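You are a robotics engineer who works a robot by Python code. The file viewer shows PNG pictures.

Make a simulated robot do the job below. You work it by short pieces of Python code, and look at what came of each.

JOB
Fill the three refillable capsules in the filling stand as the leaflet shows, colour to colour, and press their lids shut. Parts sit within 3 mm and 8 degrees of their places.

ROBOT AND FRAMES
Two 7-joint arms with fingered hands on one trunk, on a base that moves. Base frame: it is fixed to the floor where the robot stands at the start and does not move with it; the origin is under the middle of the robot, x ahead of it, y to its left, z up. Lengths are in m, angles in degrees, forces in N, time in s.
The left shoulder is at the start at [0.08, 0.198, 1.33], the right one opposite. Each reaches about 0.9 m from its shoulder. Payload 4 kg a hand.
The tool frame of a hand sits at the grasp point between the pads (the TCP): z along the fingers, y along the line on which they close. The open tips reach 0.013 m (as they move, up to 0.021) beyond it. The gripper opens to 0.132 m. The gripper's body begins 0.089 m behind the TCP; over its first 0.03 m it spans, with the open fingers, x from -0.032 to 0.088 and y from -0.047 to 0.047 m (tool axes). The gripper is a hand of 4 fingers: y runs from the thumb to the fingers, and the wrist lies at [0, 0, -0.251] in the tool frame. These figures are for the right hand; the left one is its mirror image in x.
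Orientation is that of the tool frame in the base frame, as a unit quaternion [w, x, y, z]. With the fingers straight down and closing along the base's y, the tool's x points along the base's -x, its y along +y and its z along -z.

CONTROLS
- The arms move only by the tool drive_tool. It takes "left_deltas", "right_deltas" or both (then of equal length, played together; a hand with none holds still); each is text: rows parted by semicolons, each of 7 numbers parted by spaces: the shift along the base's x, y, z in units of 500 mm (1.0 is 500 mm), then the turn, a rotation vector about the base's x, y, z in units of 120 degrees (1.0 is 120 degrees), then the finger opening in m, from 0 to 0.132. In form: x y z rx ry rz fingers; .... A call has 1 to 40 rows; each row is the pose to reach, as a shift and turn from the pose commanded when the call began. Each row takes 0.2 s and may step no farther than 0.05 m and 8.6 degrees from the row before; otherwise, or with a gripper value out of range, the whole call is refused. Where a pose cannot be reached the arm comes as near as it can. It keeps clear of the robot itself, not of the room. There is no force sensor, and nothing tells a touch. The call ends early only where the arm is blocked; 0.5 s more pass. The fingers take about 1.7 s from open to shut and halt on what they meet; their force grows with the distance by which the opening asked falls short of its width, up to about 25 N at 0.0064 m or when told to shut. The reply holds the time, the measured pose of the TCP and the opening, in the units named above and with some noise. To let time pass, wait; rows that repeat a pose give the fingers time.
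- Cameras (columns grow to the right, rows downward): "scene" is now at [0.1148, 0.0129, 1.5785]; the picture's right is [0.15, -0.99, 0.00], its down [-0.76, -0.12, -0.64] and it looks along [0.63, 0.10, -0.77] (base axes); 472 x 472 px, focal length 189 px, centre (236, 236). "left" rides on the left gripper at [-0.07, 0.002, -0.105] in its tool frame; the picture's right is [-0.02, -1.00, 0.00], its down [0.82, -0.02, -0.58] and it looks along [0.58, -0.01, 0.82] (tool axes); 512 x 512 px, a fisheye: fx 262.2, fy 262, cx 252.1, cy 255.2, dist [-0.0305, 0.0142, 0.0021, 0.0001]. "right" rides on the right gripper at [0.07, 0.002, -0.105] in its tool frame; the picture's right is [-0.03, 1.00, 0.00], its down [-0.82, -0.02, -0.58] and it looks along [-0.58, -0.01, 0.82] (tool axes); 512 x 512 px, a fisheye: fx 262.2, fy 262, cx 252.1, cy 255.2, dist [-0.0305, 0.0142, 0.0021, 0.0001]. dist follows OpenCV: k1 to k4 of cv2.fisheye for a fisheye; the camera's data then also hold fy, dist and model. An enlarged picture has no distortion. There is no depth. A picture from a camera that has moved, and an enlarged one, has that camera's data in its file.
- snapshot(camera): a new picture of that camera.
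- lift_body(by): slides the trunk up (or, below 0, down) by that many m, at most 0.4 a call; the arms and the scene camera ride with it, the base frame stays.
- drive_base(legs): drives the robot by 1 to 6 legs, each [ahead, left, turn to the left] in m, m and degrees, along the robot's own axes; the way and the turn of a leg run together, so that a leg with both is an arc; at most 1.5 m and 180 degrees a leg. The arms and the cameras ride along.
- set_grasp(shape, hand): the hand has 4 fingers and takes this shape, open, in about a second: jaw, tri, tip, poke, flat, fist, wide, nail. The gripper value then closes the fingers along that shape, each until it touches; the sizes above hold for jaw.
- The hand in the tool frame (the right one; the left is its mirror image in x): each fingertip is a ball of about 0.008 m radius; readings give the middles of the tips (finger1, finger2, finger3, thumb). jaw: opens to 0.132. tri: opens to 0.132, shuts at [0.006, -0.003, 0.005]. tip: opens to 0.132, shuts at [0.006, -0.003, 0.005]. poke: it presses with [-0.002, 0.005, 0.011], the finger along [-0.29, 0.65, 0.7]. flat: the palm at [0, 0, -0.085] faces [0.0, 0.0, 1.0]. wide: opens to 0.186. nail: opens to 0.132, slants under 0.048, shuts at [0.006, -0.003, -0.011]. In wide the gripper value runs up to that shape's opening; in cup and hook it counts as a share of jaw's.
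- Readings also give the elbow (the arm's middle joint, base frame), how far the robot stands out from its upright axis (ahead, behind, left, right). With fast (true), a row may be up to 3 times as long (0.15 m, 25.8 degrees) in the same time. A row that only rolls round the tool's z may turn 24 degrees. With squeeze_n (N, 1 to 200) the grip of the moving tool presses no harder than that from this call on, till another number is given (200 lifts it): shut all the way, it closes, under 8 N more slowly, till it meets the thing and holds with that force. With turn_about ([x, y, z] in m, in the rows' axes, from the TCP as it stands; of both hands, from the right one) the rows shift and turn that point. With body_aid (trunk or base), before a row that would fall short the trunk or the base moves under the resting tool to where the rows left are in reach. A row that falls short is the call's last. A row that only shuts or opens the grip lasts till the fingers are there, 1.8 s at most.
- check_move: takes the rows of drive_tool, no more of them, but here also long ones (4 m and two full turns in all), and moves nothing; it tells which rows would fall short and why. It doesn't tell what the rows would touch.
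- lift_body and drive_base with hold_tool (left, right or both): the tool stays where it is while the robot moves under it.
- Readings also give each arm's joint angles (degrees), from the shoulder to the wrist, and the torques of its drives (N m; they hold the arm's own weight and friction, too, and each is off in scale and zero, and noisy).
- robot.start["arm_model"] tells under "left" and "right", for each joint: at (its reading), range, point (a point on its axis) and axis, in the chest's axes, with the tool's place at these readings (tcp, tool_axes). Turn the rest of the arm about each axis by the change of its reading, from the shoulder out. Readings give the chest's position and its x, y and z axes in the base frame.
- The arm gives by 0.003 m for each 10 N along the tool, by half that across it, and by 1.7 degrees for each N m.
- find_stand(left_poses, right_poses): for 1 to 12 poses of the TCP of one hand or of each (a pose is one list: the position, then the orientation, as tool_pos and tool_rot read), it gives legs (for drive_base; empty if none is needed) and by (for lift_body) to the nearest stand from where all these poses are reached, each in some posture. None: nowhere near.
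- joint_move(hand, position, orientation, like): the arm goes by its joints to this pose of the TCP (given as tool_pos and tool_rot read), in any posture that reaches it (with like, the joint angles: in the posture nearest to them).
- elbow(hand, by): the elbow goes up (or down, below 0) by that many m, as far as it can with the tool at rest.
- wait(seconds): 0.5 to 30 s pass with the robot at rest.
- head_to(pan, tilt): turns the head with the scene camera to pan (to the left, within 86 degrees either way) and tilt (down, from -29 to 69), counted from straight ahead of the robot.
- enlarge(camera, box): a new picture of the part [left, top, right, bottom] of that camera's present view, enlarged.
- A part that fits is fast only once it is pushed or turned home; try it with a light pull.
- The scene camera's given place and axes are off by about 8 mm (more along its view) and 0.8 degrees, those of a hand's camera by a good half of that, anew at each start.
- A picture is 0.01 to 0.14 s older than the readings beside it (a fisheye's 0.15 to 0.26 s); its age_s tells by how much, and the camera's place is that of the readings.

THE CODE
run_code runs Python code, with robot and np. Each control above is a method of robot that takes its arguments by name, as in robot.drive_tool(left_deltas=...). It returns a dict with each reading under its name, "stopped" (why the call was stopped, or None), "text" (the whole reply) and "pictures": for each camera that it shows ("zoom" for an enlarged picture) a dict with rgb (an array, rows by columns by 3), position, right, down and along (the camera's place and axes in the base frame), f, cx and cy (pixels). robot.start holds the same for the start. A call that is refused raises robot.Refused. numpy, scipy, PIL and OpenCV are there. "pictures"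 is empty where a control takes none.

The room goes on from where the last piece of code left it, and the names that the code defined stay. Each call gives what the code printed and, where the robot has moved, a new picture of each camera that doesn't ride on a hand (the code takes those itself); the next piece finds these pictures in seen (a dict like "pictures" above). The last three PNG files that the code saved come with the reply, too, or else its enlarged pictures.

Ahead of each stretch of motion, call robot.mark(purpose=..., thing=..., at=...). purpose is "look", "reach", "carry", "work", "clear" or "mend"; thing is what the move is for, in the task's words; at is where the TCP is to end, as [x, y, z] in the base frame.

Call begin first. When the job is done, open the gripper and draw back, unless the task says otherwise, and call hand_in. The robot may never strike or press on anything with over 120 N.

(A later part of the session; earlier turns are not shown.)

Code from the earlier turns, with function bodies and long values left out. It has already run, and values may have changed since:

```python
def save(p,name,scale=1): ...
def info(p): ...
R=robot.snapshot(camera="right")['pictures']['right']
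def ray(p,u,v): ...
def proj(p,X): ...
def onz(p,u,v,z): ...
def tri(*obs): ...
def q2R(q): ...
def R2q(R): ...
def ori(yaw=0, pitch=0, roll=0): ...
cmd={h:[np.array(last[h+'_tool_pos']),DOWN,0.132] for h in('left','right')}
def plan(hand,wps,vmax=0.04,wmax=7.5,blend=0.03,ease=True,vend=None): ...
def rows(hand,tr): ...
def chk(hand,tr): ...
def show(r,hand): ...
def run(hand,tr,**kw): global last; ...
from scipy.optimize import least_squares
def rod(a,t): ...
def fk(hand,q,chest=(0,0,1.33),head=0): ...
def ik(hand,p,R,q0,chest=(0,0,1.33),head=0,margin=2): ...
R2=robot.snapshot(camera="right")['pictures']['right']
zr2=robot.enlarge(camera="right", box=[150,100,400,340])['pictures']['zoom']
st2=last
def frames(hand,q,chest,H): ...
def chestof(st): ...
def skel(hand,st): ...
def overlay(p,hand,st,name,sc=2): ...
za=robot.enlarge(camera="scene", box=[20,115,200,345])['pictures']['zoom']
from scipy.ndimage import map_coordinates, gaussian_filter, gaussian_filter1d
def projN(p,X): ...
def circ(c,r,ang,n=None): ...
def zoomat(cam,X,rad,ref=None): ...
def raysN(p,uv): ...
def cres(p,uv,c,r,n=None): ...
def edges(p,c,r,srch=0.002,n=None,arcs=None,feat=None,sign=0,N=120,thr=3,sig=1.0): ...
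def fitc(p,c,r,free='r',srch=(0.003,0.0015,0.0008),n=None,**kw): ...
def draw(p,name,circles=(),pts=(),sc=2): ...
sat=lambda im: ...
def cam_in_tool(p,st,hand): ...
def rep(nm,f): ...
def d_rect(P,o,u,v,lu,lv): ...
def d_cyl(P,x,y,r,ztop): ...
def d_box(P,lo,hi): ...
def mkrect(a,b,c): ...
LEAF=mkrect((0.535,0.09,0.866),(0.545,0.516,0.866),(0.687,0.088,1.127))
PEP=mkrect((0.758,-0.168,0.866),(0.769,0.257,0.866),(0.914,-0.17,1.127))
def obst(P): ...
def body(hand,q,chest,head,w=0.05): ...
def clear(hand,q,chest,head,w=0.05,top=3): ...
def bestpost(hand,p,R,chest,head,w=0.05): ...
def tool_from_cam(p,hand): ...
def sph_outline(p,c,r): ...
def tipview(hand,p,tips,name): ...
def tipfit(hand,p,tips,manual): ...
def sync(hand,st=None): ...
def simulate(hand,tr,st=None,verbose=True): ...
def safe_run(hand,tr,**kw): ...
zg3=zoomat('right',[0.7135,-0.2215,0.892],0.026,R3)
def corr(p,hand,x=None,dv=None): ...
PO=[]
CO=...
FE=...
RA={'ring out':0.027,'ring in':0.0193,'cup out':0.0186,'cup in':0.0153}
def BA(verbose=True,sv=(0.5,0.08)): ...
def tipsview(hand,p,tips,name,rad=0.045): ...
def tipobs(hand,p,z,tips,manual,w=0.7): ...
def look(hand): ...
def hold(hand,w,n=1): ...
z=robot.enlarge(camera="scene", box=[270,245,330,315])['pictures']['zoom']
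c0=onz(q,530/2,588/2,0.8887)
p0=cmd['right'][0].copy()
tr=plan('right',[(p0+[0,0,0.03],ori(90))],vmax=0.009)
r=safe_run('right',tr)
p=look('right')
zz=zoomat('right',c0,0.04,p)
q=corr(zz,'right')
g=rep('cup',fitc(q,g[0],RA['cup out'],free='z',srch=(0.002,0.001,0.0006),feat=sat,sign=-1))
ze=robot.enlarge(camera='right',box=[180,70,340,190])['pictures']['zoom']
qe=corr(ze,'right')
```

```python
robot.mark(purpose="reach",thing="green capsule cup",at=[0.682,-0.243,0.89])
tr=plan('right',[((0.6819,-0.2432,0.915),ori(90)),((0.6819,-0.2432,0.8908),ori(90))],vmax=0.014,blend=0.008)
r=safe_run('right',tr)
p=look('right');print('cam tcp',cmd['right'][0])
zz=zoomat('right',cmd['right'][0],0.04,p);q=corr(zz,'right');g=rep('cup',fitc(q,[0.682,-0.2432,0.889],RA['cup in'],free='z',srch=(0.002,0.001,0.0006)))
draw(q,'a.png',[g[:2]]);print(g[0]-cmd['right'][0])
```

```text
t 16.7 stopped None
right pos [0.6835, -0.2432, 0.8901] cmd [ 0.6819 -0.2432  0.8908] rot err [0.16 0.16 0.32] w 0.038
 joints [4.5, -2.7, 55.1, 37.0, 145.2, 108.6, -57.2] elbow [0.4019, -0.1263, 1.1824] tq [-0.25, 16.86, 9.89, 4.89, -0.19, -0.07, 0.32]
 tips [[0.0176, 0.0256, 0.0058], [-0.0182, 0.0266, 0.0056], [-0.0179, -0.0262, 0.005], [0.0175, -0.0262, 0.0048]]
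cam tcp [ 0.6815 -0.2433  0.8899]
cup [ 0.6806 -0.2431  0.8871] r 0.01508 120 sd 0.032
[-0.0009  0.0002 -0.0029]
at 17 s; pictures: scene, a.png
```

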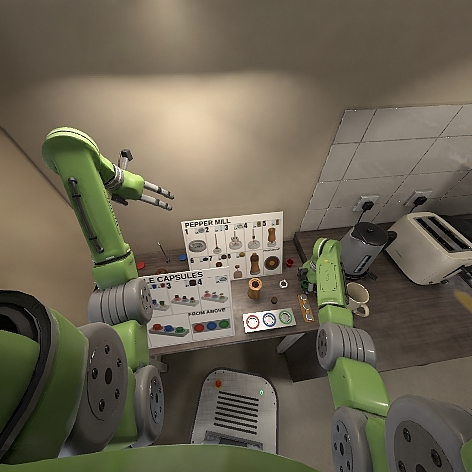

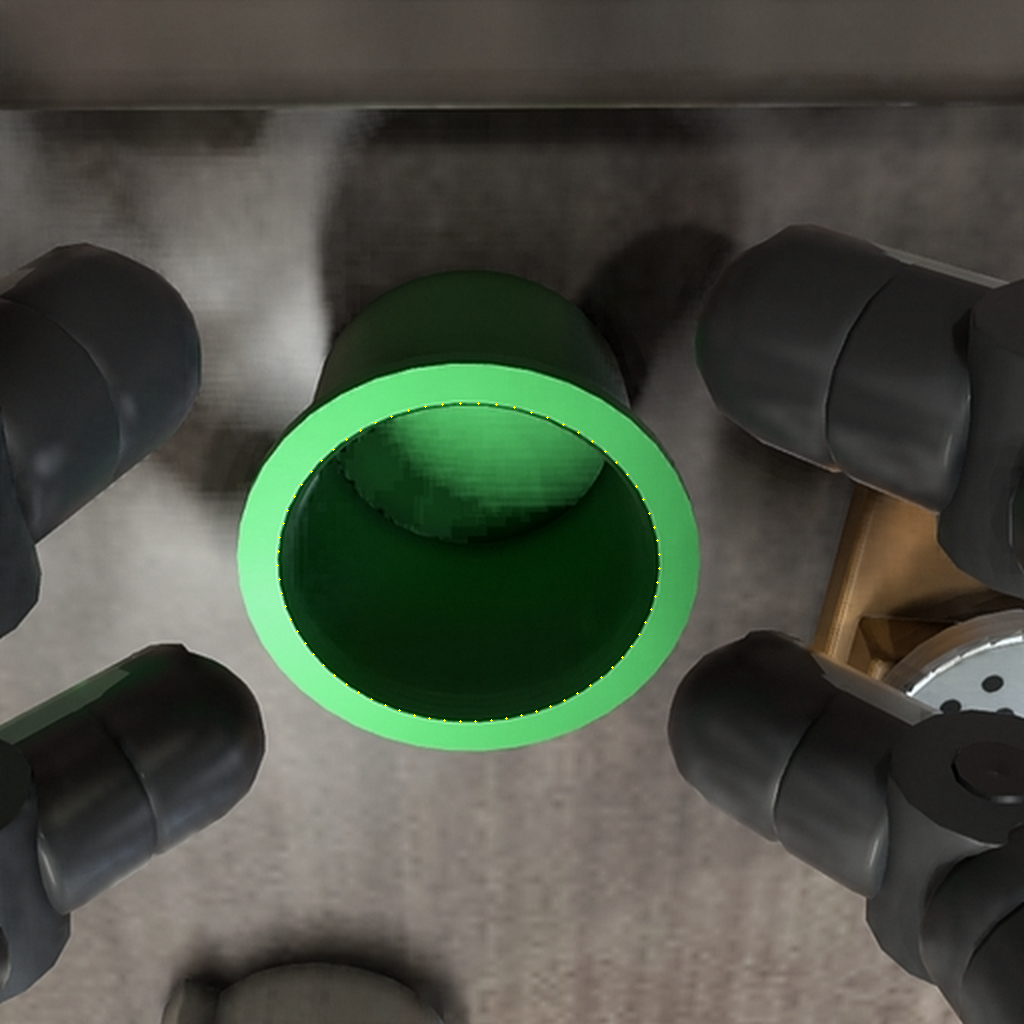

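```python
p0=cmd['right'][0]+[-0.0005,0,-0.0015]
r=run('right',[(p0,ori(90),0.028),(p0,ori(90),0.0)],squeeze_n=8)
p=look('right');print('cam tcp',cmd['right'][0])
def fit3(q,c,r,n0=None,srch=(0.001,0.0006),**kw):
    # full pose of a circle of known radius: centre and normal
    c=np.array(c,float);n=np.array([0,0,1.]) if n0 is None else np.array(n0)
    for s in srch:
        uv=edges(q,c,r,s,n,**kw)
        so=least_squares(lambda x:cres(q,uv,x[:3]/1000,r,[x[3]/50,x[4]/50,1])*1000,np.r_[c*1000,n[0]/n[2]*50,n[1]/n[2]*50],loss='cauchy',f_scale=0.1)
        c=so.x[:3]/1000;n=np.array([so.x[3]/50,so.x[4]/50,1]);n/=np.linalg.norm(n)
    res=cres(q,uv,c,r,n);ok=np.abs(res)<0.0003
    print('  fit3',c,'tilt',np.degrees(n[:2]).round(2),ok.sum(),'/',len(uv),'sd %.3f'%(np.std(res[ok])*1000))
    return c,r,n
zz=zoomat('right',cmd['right'][0],0.04,p);q=corr(zz,'right');g=rep('cup',fitc(q,cmd['right'][0]+[0,0,-0.0015],RA['cup in'],free='z',srch=(0.002,0.001,0.0006)))
g3=fit3(q,g[0],RA['cup in'])
draw(q,'a.png',[g3]);print(cmd['right'][1].inv().apply(g3[0]-cmd['right'][0]))
```

```text
t 18.2 stopped None
right pos [0.6839, -0.2424, 0.8884] cmd [ 0.681  -0.2433  0.8884] rot err [ 0.    0.16 -0.16] w 0.0124
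 joints [4.4, -2.6, 54.8, 37.0, 145.3, 108.3, -56.6] elbow [0.4019, -0.1263, 1.1824] tq [0.18, 17.45, 9.62, 4.46, -0.27, 0.03, 0.31]
 tips [[0.0176, 0.0128, 0.0046], [-0.0178, 0.0146, 0.0053], [-0.0177, -0.013, 0.005], [0.0181, -0.0133, 0.0056]]
cam tcp [ 0.682  -0.2422  0.8893]
cup [ 0.6816 -0.2455  0.892 ] r 0.01508 44 sd 0.186
  fit3 [ 0.681  -0.2488  0.8974] tilt [0.98 5.09] 45 / 53 sd 0.115
[ 0.0066  0.0009 -0.0081]
at 18 s; pictures: scene, a.png
```

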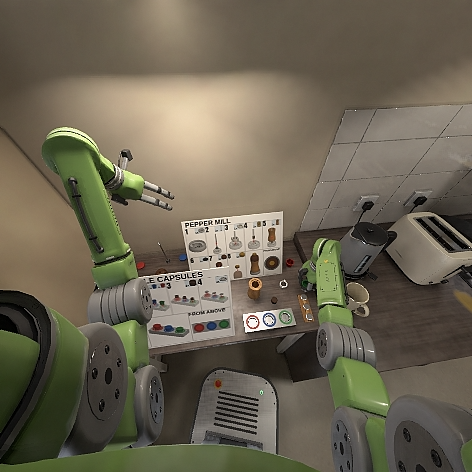

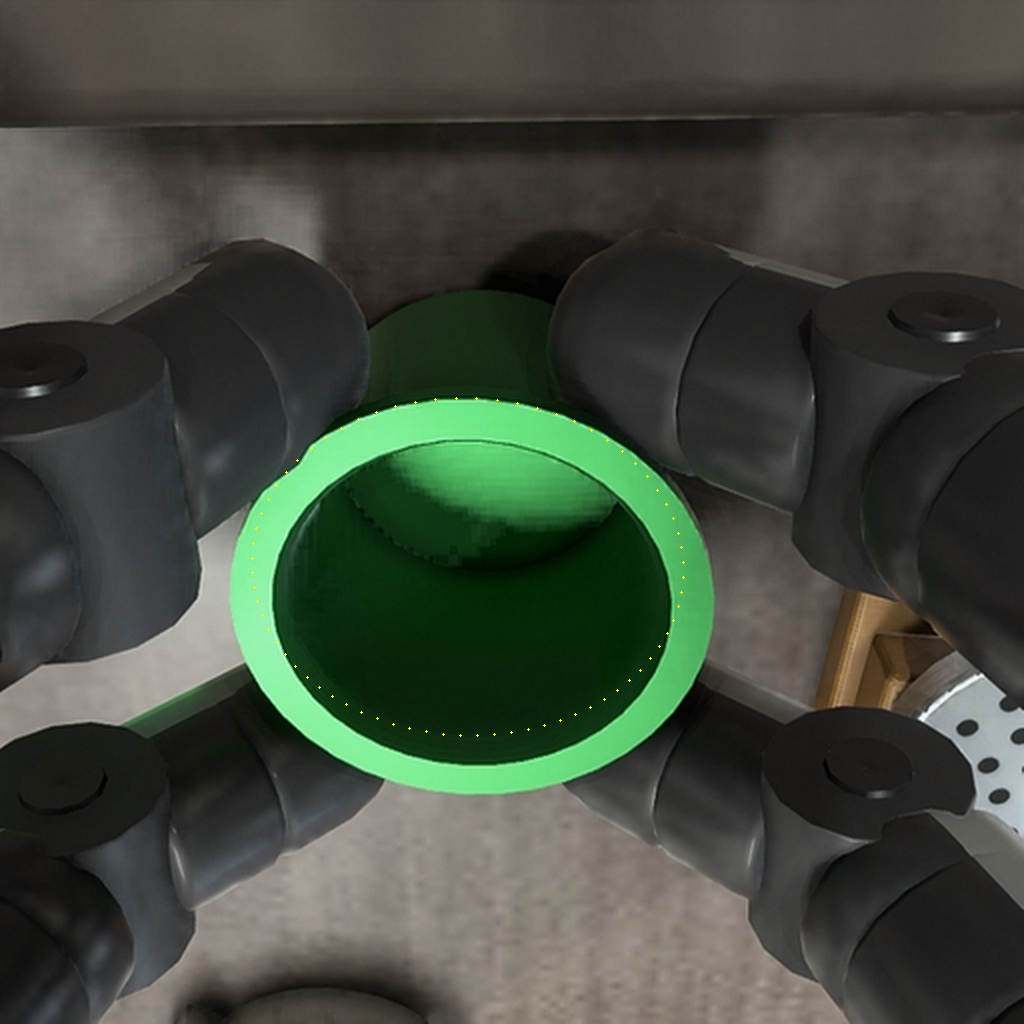

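```python
def searchc(q,c,r,n=None,rng=0.005,zr=0.006,step=0.0007,r2=None):
    # coarse search: maximise the gradient along the circle(s)
    img=gaussian_filter(np.asarray(q['rgb']).astype(float),(2,2,0));G=np.sqrt((np.gradient(img,axis=0)**2+np.gradient(img,axis=1)**2).sum(2));G=np.minimum(G,np.percentile(G,98))
    ang=np.linspace(0,2*np.pi,48,endpoint=False);base=circ([0,0,0],r,ang,n)
    if r2: base=np.vstack([base,circ([0,0,0],r2,ang,n)])
    g=np.arange(-rng,rng+1e-9,step);gz=np.arange(-zr,zr+1e-9,0.0015) if zr>0 else [0.]
    D=np.array(np.meshgrid(g,g,gz)).reshape(3,-1).T+np.array(c)
    uv=projN(q,(D[:,None]+base[None]).reshape(-1,3))
    sc=map_coordinates(G,[uv[:,1]-0.5,uv[:,0]-0.5],order=1).reshape(len(D),-1).mean(1)
    return D[np.argmax(sc)]
def intool(hand,X): return cmd[hand][1].inv().apply(np.array(X)-cmd[hand][0])
c=searchc(q,cmd['right'][0],RA['cup in'],r2=RA['cup out'])
g3=fit3(q,c,RA['cup in']);g4=fit3(q,g3[0],RA['cup out'],n0=g3[2]);print(intool('right',g3[0]),intool('right',g4[0]))
HELD=intool('right',g3[0])
robot.mark(purpose="carry",thing="green capsule cup",at=[0.562,-0.1085,0.90])
p0=cmd['right'][0]
tr=plan('right',[(p0+[0,0.002,0.055],ori(90)),((0.60,-0.14,0.95),ori(90)),((0.562,-0.1085,0.932),ori(90))],vmax=0.03)
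simulate('right',tr,verbose=False)
r=safe_run('right',tr)
p=look('right');print('cam tcp',cmd['right'][0]);save(p,'a.png',2)
```

```text
fit3 [ 0.6811 -0.2422  0.8918] tilt [1.99 0.4 ] 120 / 120 sd 0.025
  fit3 [ 0.6811 -0.2422  0.8919] tilt [1.98 0.61] 117 / 119 sd 0.033
[-0.      0.0009 -0.0025] [-0.0001  0.0009 -0.0026]
worst (0.011, 'counter', 'tip', 0)
t 20.6 stopped None
right pos [0.563, -0.109, 0.9319] cmd [ 0.562  -0.1085  0.932 ] rot err [-0.08  0.08  0.32] w 0.01
 joints [-10.7, -45.6, 74.9, 68.0, 139.0, 120.1, -48.2] elbow [0.2537, -0.0752, 1.1806] tq [0.04, 5.4, 8.55, 4.68, -0.19, 0.05, 0.28]
 tips [[0.0178, 0.0099, 0.0041], [-0.0175, 0.01, 0.0036], [-0.0174, -0.0097, 0.0031], [0.0188, -0.0105, 0.0043]]
cam tcp [ 0.5612 -0.1089  0.9317]
at 21 s; pictures: scene, a.png
```

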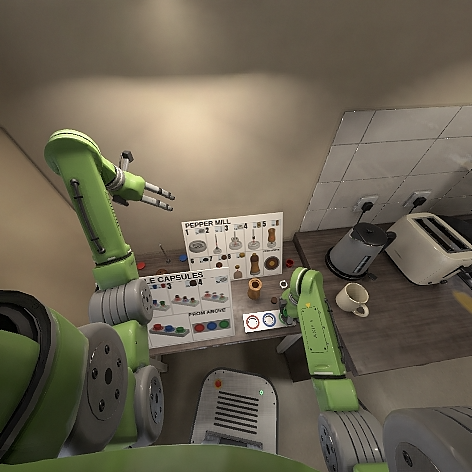

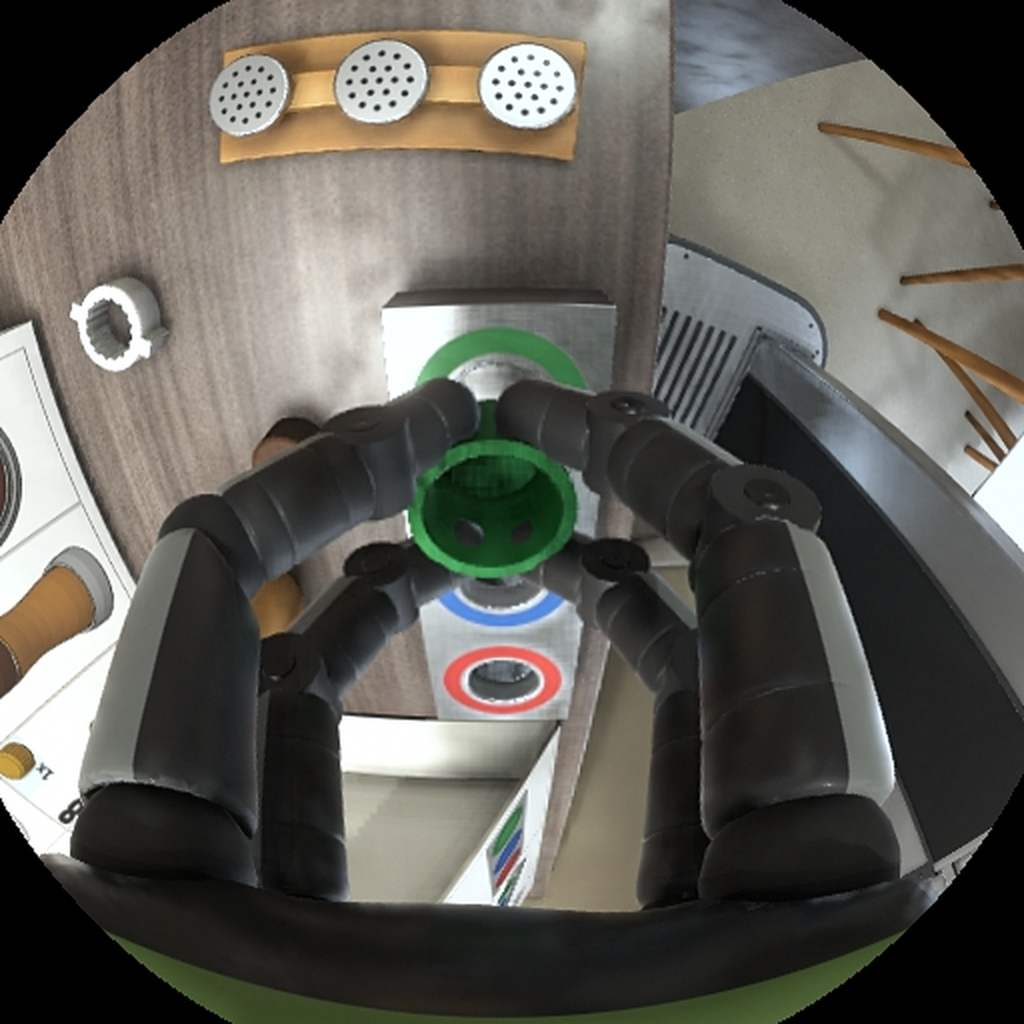

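```python
COLF={'green':lambda im:np.clip(im[...,1]-np.maximum(im[...,0],im[...,2]),0,60),'red':lambda im:np.clip(im[...,0]-np.maximum(im[...,1],im[...,2]),0,80),'blue':lambda im:np.clip(im[...,2]-np.maximum(im[...,0],im[...,1]),0,60)}
def ring_edges(q,k,off,s,which='out'):
    c=FE['ring '+k]+off;r=RA['ring '+which];sg=-1 if which=='out' else 1
    uv=edges(q,c,r,s,feat=COLF[k],sign=sg,thr=4,N=180)
    if len(uv)==0: return uv
    # keep only edges that border on the light, grey top of the stand
    img=gaussian_filter(np.asarray(q['rgb']).astype(float),(1,1,0));o=np.array(q['position']);d=raysN(q,uv);X=o+d*((c[2]-o[2])/d[:,2])[:,None]
    u=(X-c)/np.linalg.norm(X-c,axis=1)[:,None];w=projN(q,X-sg*u*0.0009);v=np.stack([map_coordinates(img[...,j],[w[:,1]-0.5,w[:,0]-0.5],order=1) for j in range(3)],1)
    return uv[(v.min(1)>95)]
def standfit(hand,p,off0=(0,0,0),keys=('green','blue','red'),name=None,s0=0.004,view=None):
    Z={k:zoomat(hand,FE['ring '+k]+np.array(off0),0.034,p) for k in keys};Q={k:corr(Z[k],hand) for k in keys};off=np.array(off0,float)
    for s in (s0,0.002,0.001):
        E=[(k,w,ring_edges(Q[k],k,off,s,w)) for k in keys for w in('out','in')];E=[e for e in E if len(e[2])>5]
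        f=lambda x:np.concatenate([cres(Q[k],uv,FE['ring '+k]+x/1000,RA['ring '+w])*1000 for k,w,uv in E])
        so=least_squares(f,off*1000,loss='cauchy',f_scale=0.2);off=so.x/1000
    res=so.fun;print(' stand off',off,[(k,w,len(uv)) for k,w,uv in E],'inl',(np.abs(res)<0.3).mean().round(2),'sd',np.std(res[np.abs(res)<0.5]).round(3))
    if view:
        for k,w,uv in E:
            ok=np.abs(cres(Q[k],uv,FE['ring '+k]+off,RA['ring '+w]))<0.0005
            if ok.sum()>12: CO.append((hand,view,'ring '+k,'ring '+w,Z[k],uv[ok]))
    if name:
        k=keys[0];draw(Q[k],name,[(FE['ring '+k]+off,RA['ring out']),(FE['ring '+k]+off,RA['ring in'])],[e[2] for e in E if e[0]==k])
    return off
R4=p
off=standfit('right',p,name='a.png',view='R4')
zz=zoomat('right',cmd['right'][0],0.03,p);q=corr(zz,'right')
c=searchc(q,cmd['right'][0]+[0,0,0.003],RA['cup in'],r2=RA['cup out'])
g3=fit3(q,c,RA['cup in']);g4=fit3(q,g3[0],RA['cup out'],n0=g3[2]);print(intool('right',g3[0]),intool('right',g4[0]))
draw(q,'b.png',[g3,g4])
print('target',FE['ring green']+off)
zv4=zoomat('right',[FE['sieve0'],FE['sieve2']],0.02,p);save(zv4,'c.png',2)
```

```text
stand off [-0.0029 -0.0005 -0.0002] [('green', 'out', 29), ('green', 'in', 23), ('blue', 'out', 66), ('blue', 'in', 71), ('red', 'out', 172), ('red', 'in', 144)] inl 0.85 sd 0.159
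  fit3 [ 0.5609 -0.1088  0.9381] tilt [-2.61  1.57] 117 / 119 sd 0.048
  fit3 [ 0.5609 -0.1087  0.9379] tilt [-2.56  1.47] 93 / 101 sd 0.070
[-0.0001  0.0004 -0.0063] [-0.0002  0.0004 -0.0062]
target [ 0.5592 -0.109   0.8879]
at 21 s; pictures: a.png, b.png, c.png
```

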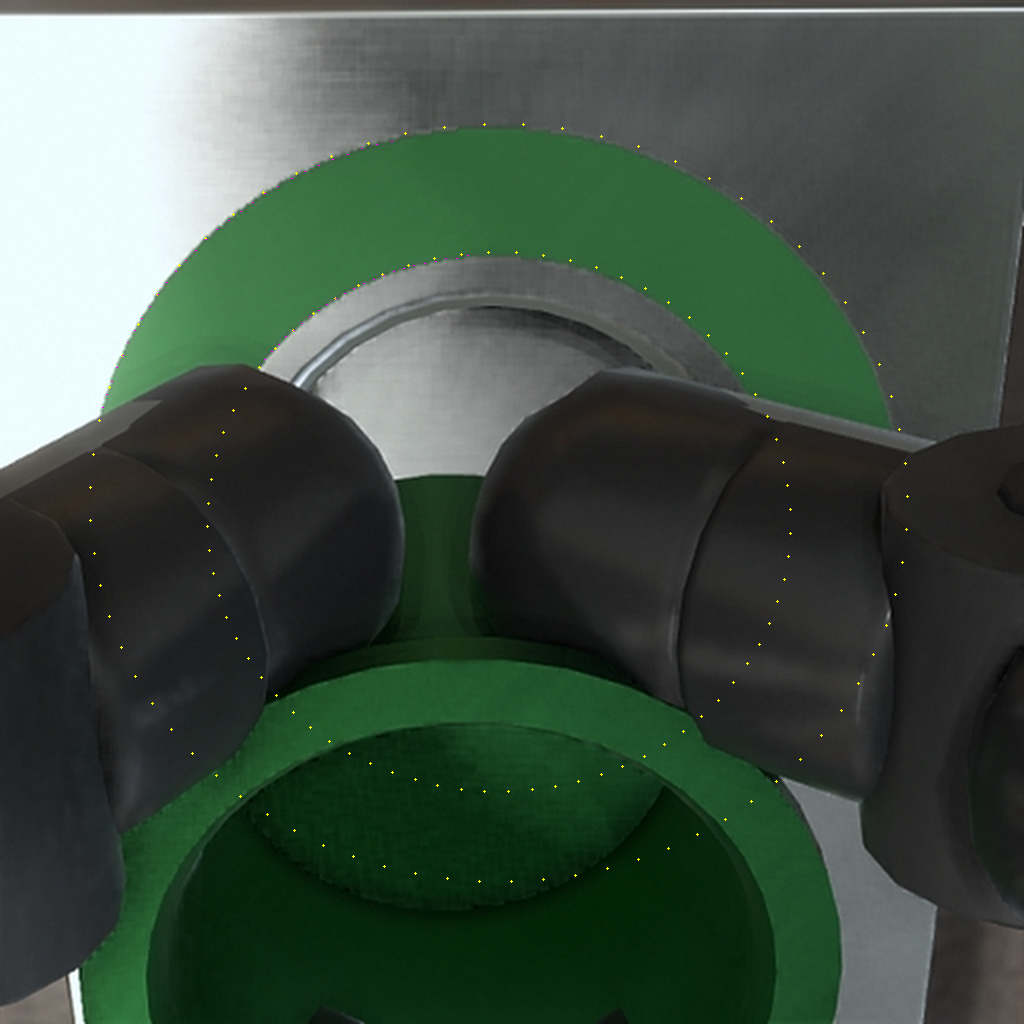

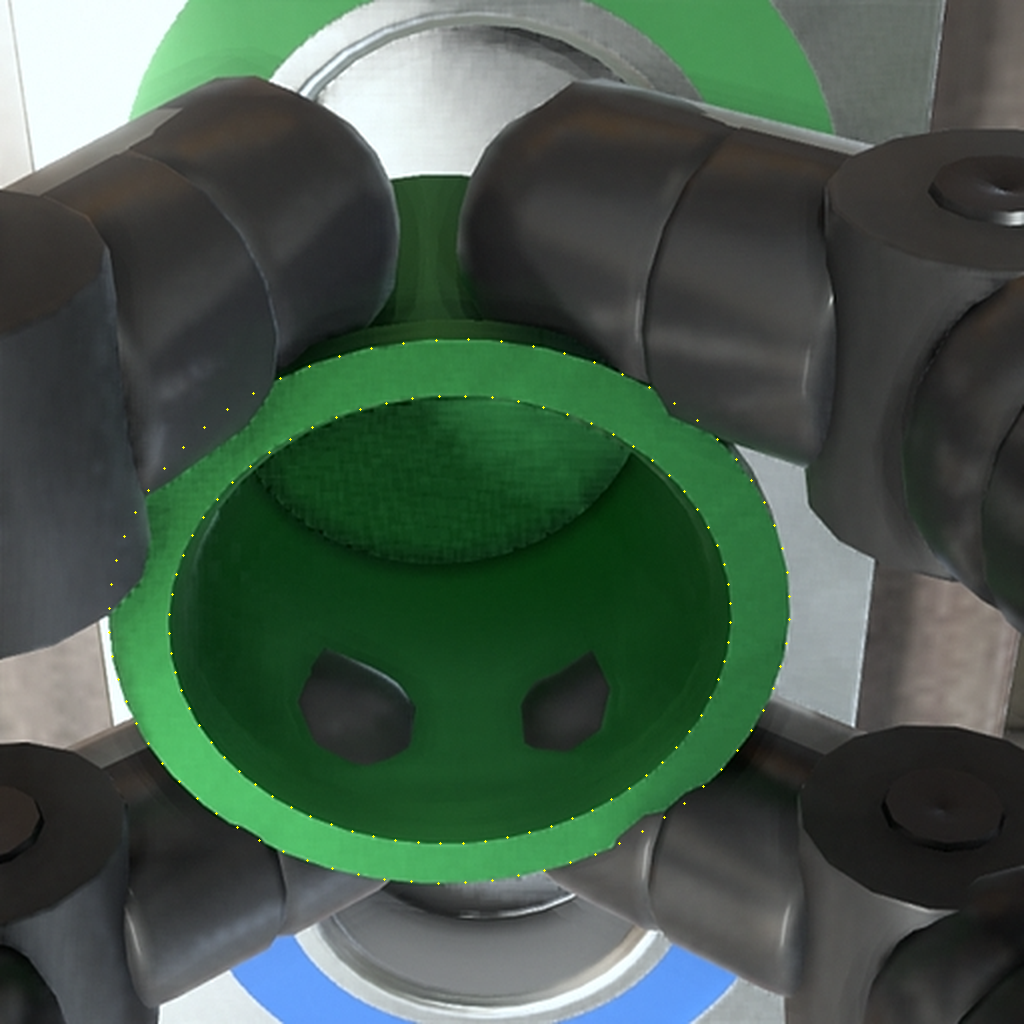

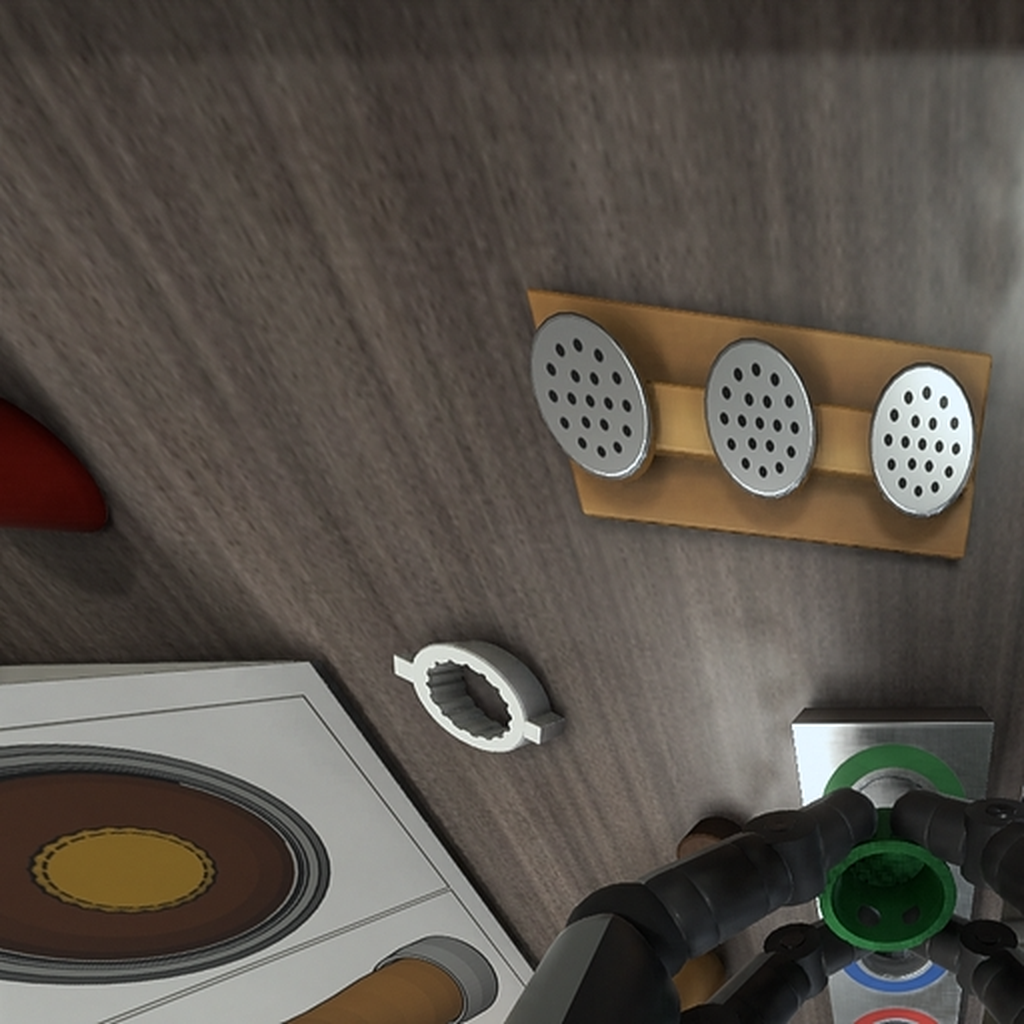

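```python
for k,a in [('sieve0',(922,443)),('sieve1',(759,421)),('sieve2',(589,402))]: PO.append(('right','R4',k,zv4,np.array(a)/2))
p0=cmd['right'][0].copy()
tgt=p0+[-0.0024,0.0004,0];
tr=plan('right',[(np.r_[tgt[:2],0.915],ori(90)),(np.r_[tgt[:2],0.9022],ori(90))],vmax=0.008,blend=0.005)
r=safe_run('right',tr)
p=look('right');print('cam tcp',cmd['right'][0])
off=standfit('right',p,off0=off,view='R5')
zz=zoomat('right',cmd['right'][0]+[0,0,-0.005],0.04,p);q=corr(zz,'right')
c=searchc(q,cmd['right'][0]+[0,0,0.005],RA['cup in'],r2=RA['cup out'])
g3=fit3(q,c,RA['cup in']);print(intool('right',g3[0]))
draw(q,'b.png',[g3,(FE['ring green']+off,RA['ring out'])])
print('target',FE['ring green']+off)
```

```text
t 22.1 stopped None
right pos [0.5598, -0.1083, 0.9001] cmd [ 0.5588 -0.1085  0.9022] rot err [-0.08  0.08  0.32] w 0.01
 joints [-10.7, -43.3, 69.7, 67.1, 142.1, 114.5, -45.2] elbow [0.2525, -0.0716, 1.1715] tq [-0.36, 5.57, 8.04, 4.71, -0.22, 0.01, 0.28]
 tips [[0.0178, 0.0099, 0.0041], [-0.0175, 0.01, 0.0036], [-0.0174, -0.0097, 0.0031], [0.0191, -0.0089, 0.0027]]
cam tcp [ 0.5583 -0.1094  0.9019]
 stand off [-0.003  -0.0016 -0.0013] [('green', 'out', 46), ('blue', 'out', 85), ('blue', 'in', 139), ('red', 'out', 177), ('red', 'in', 177)] inl 0.97 sd 0.128
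  fit3 [ 0.5577 -0.1091  0.9083] tilt [-3.24  1.76] 116 / 118 sd 0.071
[-0.0002  0.0006 -0.0063]
target [ 0.5592 -0.1101  0.8869]
at 22 s; pictures: scene, b.png
```

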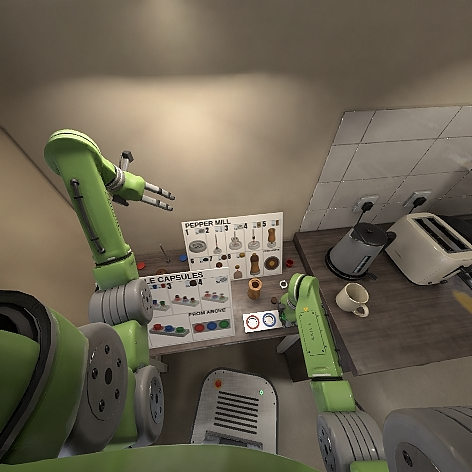

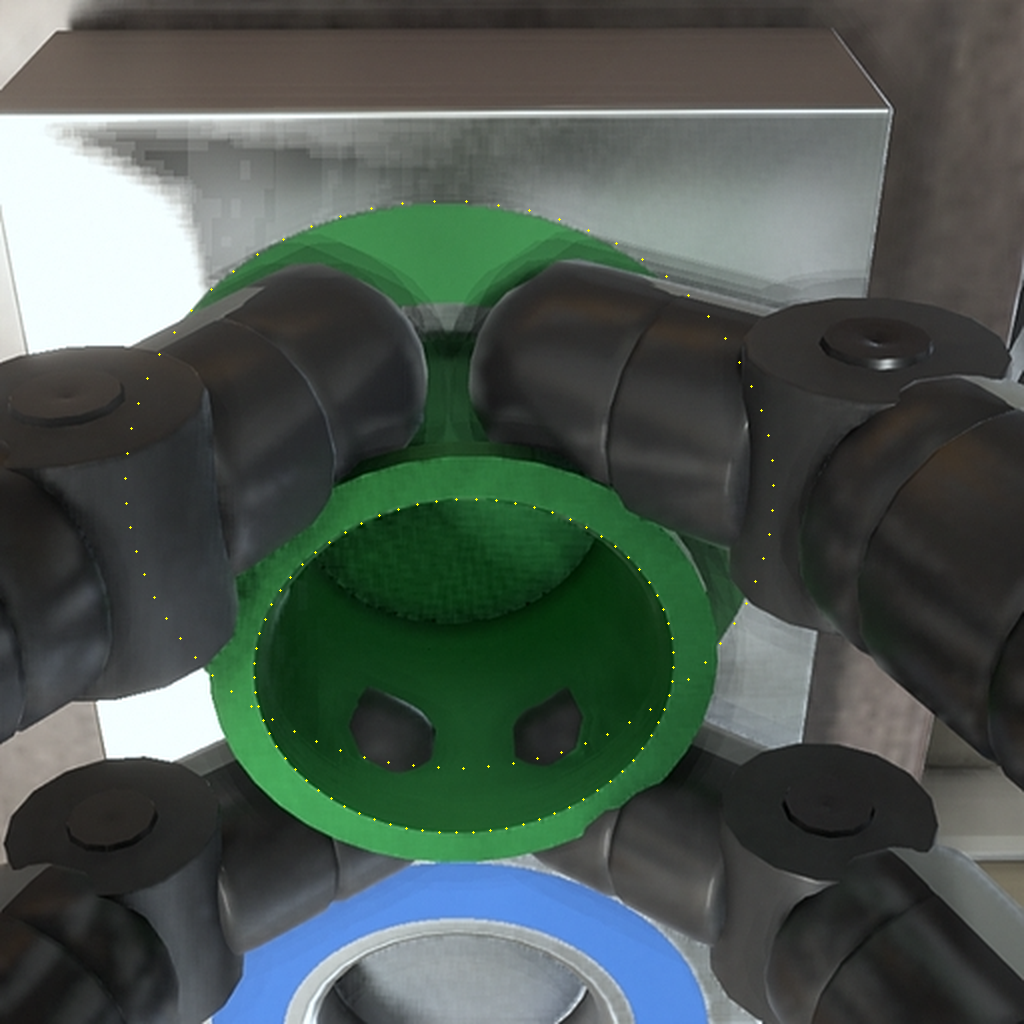

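```python
Rt=q2R(st2['left_tool_rot']);t=np.array(st2['left_tool_pos'])
for uv in [(465,330),(463,348),(492,365),(520,350),(505,147),(548,185),(530,150)]:
    o,d=ray(za,uv[0]/2,uv[1]/2);o=Rt.inv().apply(o-t);d=Rt.inv().apply(d);print(uv,[ (o+d*(y-o[1])/d[1]) for y in(-0.015,0.015)])
def body(hand,q,chest,head,w=0.05):
    p,Rm,pts=fk(hand,q,chest,head);S=[];sg=1 if hand=='right' else -1
    def seg(a,b,r,n,nm):
        for s in np.linspace(0,1,n): S.append((a+(b-a)*s,r,nm))
    seg(pts[2],pts[3],0.06,4,'upper');seg(pts[3],pts[4],0.056,4,'elbow');seg(pts[4],pts[5],0.045,14,'fore');S.append((pts[5],0.054,'wrist'))
    T=lambda x,y,z:p+Rm@np.array([sg*x,y,z])
    seg(T(0,0,-0.23),T(0,0,-0.15),0.036,5,'neck')
    for x in(-0.011,0.011):
        for y in(-0.026,0.026): seg(T(x,y,-0.125),T(x,y,-0.1),0.022,2,'palm')
    seg(T(0.073,0,-0.112),T(0.04,0,-0.16),0.018,3,'cam');seg(T(-0.04,0,-0.125),T(-0.04,0,-0.15),0.016,2,'block')
    for x in(-0.018,0.018):
        for sy in(-1,1):
            ym=0.047+0.18*w
            seg(T(x,sy*0.033,-0.09),T(x,sy*ym,-0.043),0.012,4,'finger');seg(T(x,sy*ym,-0.043),T(x,sy*(w/2+0.021),-0.014),0.011,3,'finger');seg(T(x,sy*(w/2+0.021),-0.014),T(x,sy*(w/2+0.008),0.005),0.0085,3,'tip')
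    return S
def obst(P):
    return {'leaf':d_rect(P,*LEAF)-0.002,'pep':d_rect(P,*PEP)-0.002,'back':0.985-P[:,0],'lwall':0.655-P[:,1],
     'shaft':d_cyl(P,0.924,0.379,0.004,1.012),'body':d_cyl(P,0.673,-0.013,0.026,0.972),'counter':d_box(P,(0.34,-2,0),(1,-0.283,0.91)),
     'dome':d_cyl(P,0.843,0.398,0.027,0.895),'mbase':d_cyl(P,0.831,0.568,0.033,0.887),'kettle':d_cyl(P,0.76,-0.44,0.09,1.14),'mug':d_cyl(P,0.57,-0.37,0.045,1.02),
     'gusset':d_rect(P,*mkrect((0.73,0.43,0.866),(0.66,0.43,1.07),(0.55,0.43,0.866)))}
print(onz(corr(zv4,'right'),310/2,662/2,0.866),onz(corr(zv4,'right'),20/2,668/2,0.863))
p0=cmd['right'][0].copy()
robot.mark(purpose="clear",thing="green capsule cup",at=[float(p0[0]),float(p0[1]),0.94])
r=run('right',[(p0+[0.0005,-0.0003,-0.0012],ori(90),0.0),(p0+[0.0005,-0.0003,-0.0012],ori(90),0.036)])
tr=plan('right',[(p0+[0,0,0.05],ori(90)),((0.72,-0.205,0.965),ori(90)),((0.803,-0.2135,0.945),ori(90))],vmax=0.035)
simulate('right',tr,verbose=False)
robot.mark(purpose="reach",thing="red capsule cup",at=[0.802,-0.213,0.89])
r=safe_run('right',tr)
p=look('right');print('cam tcp',cmd['right'][0]);save(p,'a.png',2)
def cupfit(hand,p,c0,name=None,rng=0.006,zr=0.004,rad=0.032,full=False):
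    zz=zoomat(hand,c0,rad,p);q=corr(zz,hand);c=searchc(q,c0,RA['cup in'],r2=RA['cup out'],rng=rng,zr=zr)
    if full: g=fit3(q,c,RA['cup in'])
    else:
        g=fitc(q,c,RA['cup in'],free='z',srch=(0.001,0.0006));rep(' cup',g);g=g[:2]
    if name: draw(q,name,[g])
    return g
g=cupfit('right',p,FE['cup red'],'b.png')
z=robot.enlarge(camera="scene", box=[235,290,305,345])['pictures']['zoom'];save(z,'c.png',2)
```

```text
(465, 330) [array([ 0.0365, -0.015 , -0.1592]), array([ 0.0265,  0.015 , -0.1236])]
(463, 348) [array([ 0.0468, -0.015 , -0.1577]), array([ 0.0376,  0.015 , -0.122 ])]
(492, 365) [array([ 0.049 , -0.015 , -0.1329]), array([ 0.04 ,  0.015, -0.095])]
(520, 350) [array([ 0.0324, -0.015 , -0.1121]), array([ 0.022 ,  0.015 , -0.0723])]
(505, 147) [array([-0.0763, -0.015 , -0.1598]), array([-0.0964,  0.015 , -0.1243])]
(548, 185) [array([-0.0761, -0.015 , -0.1185]), array([-0.0962,  0.015 , -0.0793])]
(530, 150) [array([-0.0869, -0.015 , -0.1401]), array([-0.1079,  0.015 , -0.1028])]
[ 0.7548 -0.1626  0.866 ] [ 0.8597 -0.1637  0.863 ]
t 23.7 stopped None
right pos [0.5604, -0.108, 0.9007] cmd [ 0.5588 -0.1097  0.9007] rot err [ 0.    0.16 -0.32] w 0.0363
 joints [-10.6, -43.0, 69.5, 67.0, 142.1, 114.6, -44.7] elbow [0.2573, -0.0715, 1.1695] tq [-0.09, 5.8, 7.85, 4.14, -0.36, 0.03, 0.23]
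 tips [[0.0182, 0.0268, 0.0047], [-0.017, 0.0261, 0.0055], [-0.0173, -0.0261, 0.0046], [0.0197, -0.0264, 0.0057]]
worst (0.009, 'pep', 'finger', 9)
t 26.6 stopped None
right pos [0.803, -0.2124, 0.945] cmd [ 0.803  -0.2135  0.945 ] rot err [ 0.08  0.24 -0.32] w 0.0362
 joints [-3.1, 30.7, 34.2, 23.3, 145.9, 107.0, -48.3] elbow [0.5075, -0.1368, 1.2445] tq [-0.21, 25.33, 9.96, 4.86, -0.08, -0.08, 0.37]
 tips [[0.0182, 0.0268, 0.0047], [-0.017, 0.0261, 0.0055], [-0.0173, -0.0261, 0.0046], [0.0197, -0.0264, 0.0057]]
cam tcp [ 0.8031 -0.2139  0.9467]
 cup [ 0.8024 -0.2131  0.8908] r 0.01508 120 sd 0.089
at 27 s; pictures: scene, a.png, b.png, c.png
```

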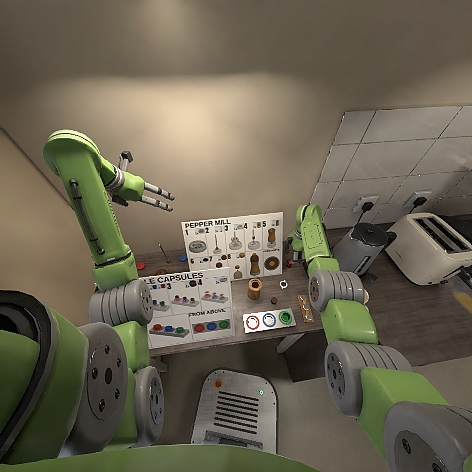

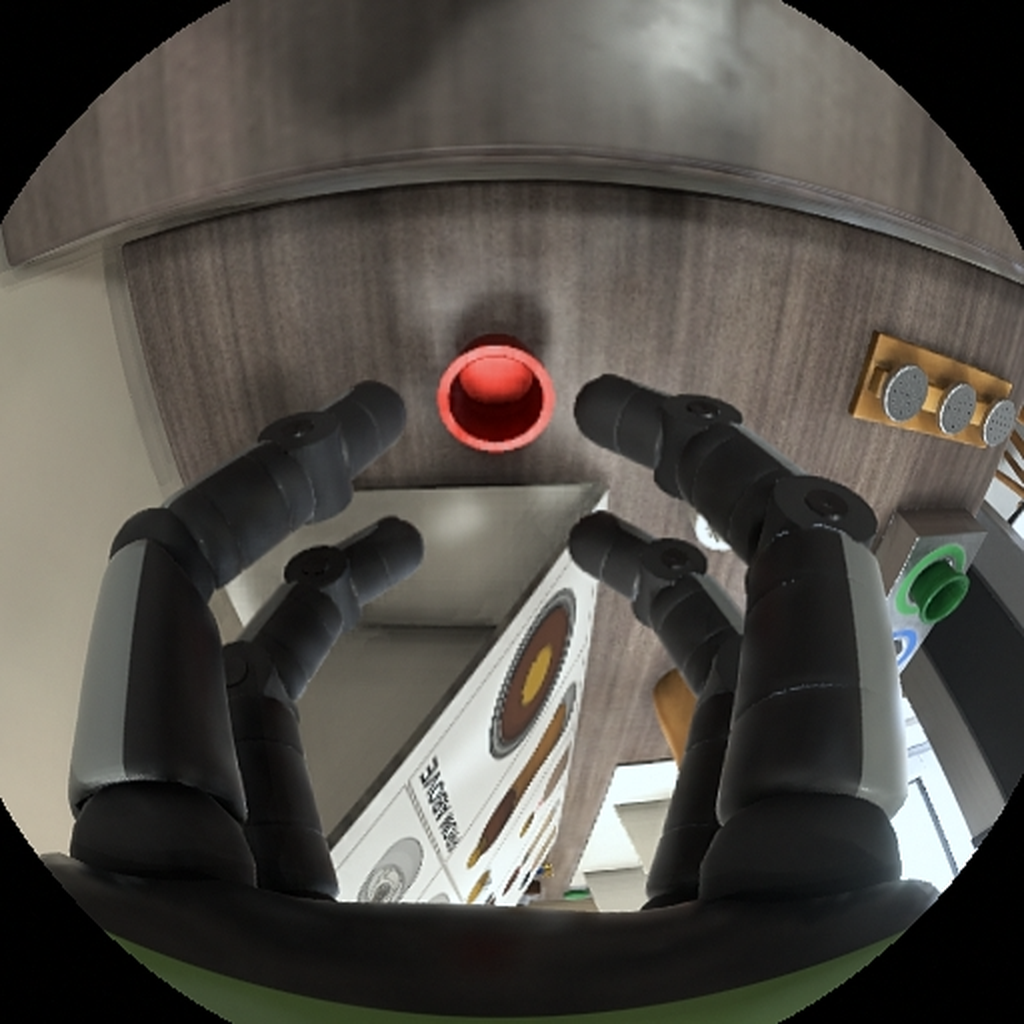

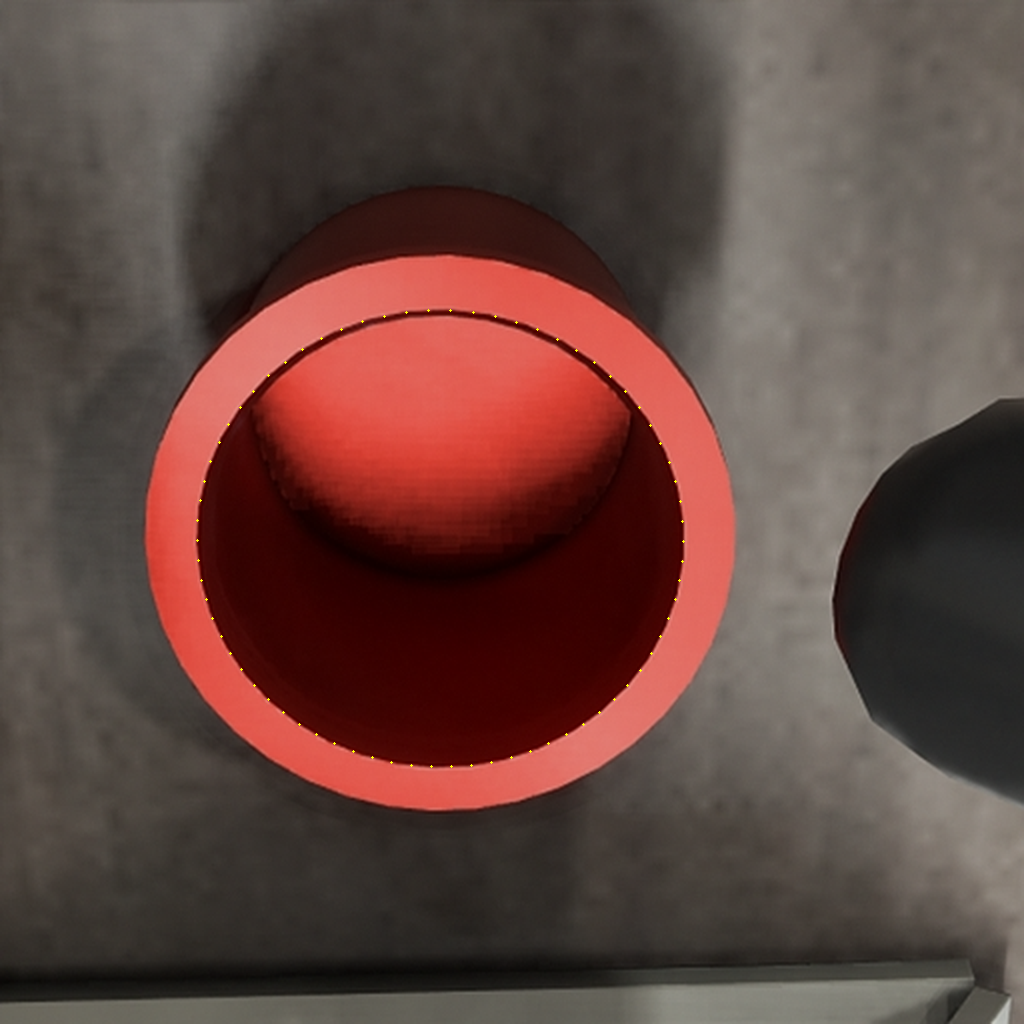

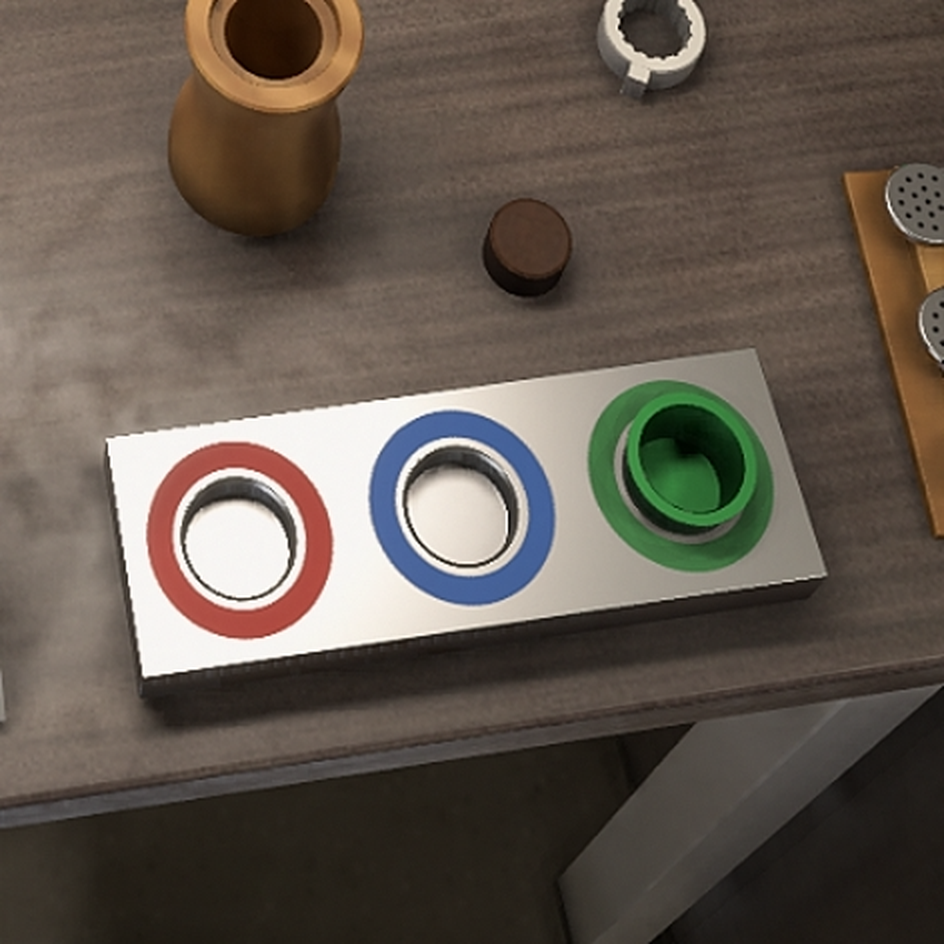

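```python
c=g[0]
tr=plan('right',[(c+[0,0,0.03],ori(90)),(c+[0,0,0.002],ori(90))],vmax=0.016,blend=0.01)
simulate('right',tr,verbose=False)
r=safe_run('right',tr)
p=look('right');print('cam tcp',cmd['right'][0])
g=cupfit('right',p,cmd['right'][0]+[0,0,-0.002],'b.png',rad=0.04);print(intool('right',g[0]))
```

```text
worst (0.008, 'pep', 'palm', 5)
t 28.2 stopped None
right pos [0.8043, -0.212, 0.8908] cmd [ 0.8024 -0.2131  0.8928] rot err [-0.08 -0.24  0.32] w 0.0362
 joints [-3.2, 36.6, 21.3, 21.9, 151.3, 95.1, -43.5] elbow [0.5173, -0.139, 1.2335] tq [0.09, 25.65, 9.81, 4.53, -0.2, 0.06, 0.25]
 tips [[0.0182, 0.0268, 0.0047], [-0.017, 0.0261, 0.0055], [-0.0173, -0.0261, 0.0046], [0.0197, -0.0264, 0.0057]]
cam tcp [ 0.8034 -0.213   0.891 ]
 cup [ 0.8029 -0.2128  0.889 ] r 0.01508 120 sd 0.032
[-0.0001  0.0005  0.002 ]
at 28 s; pictures: scene, b.png
```

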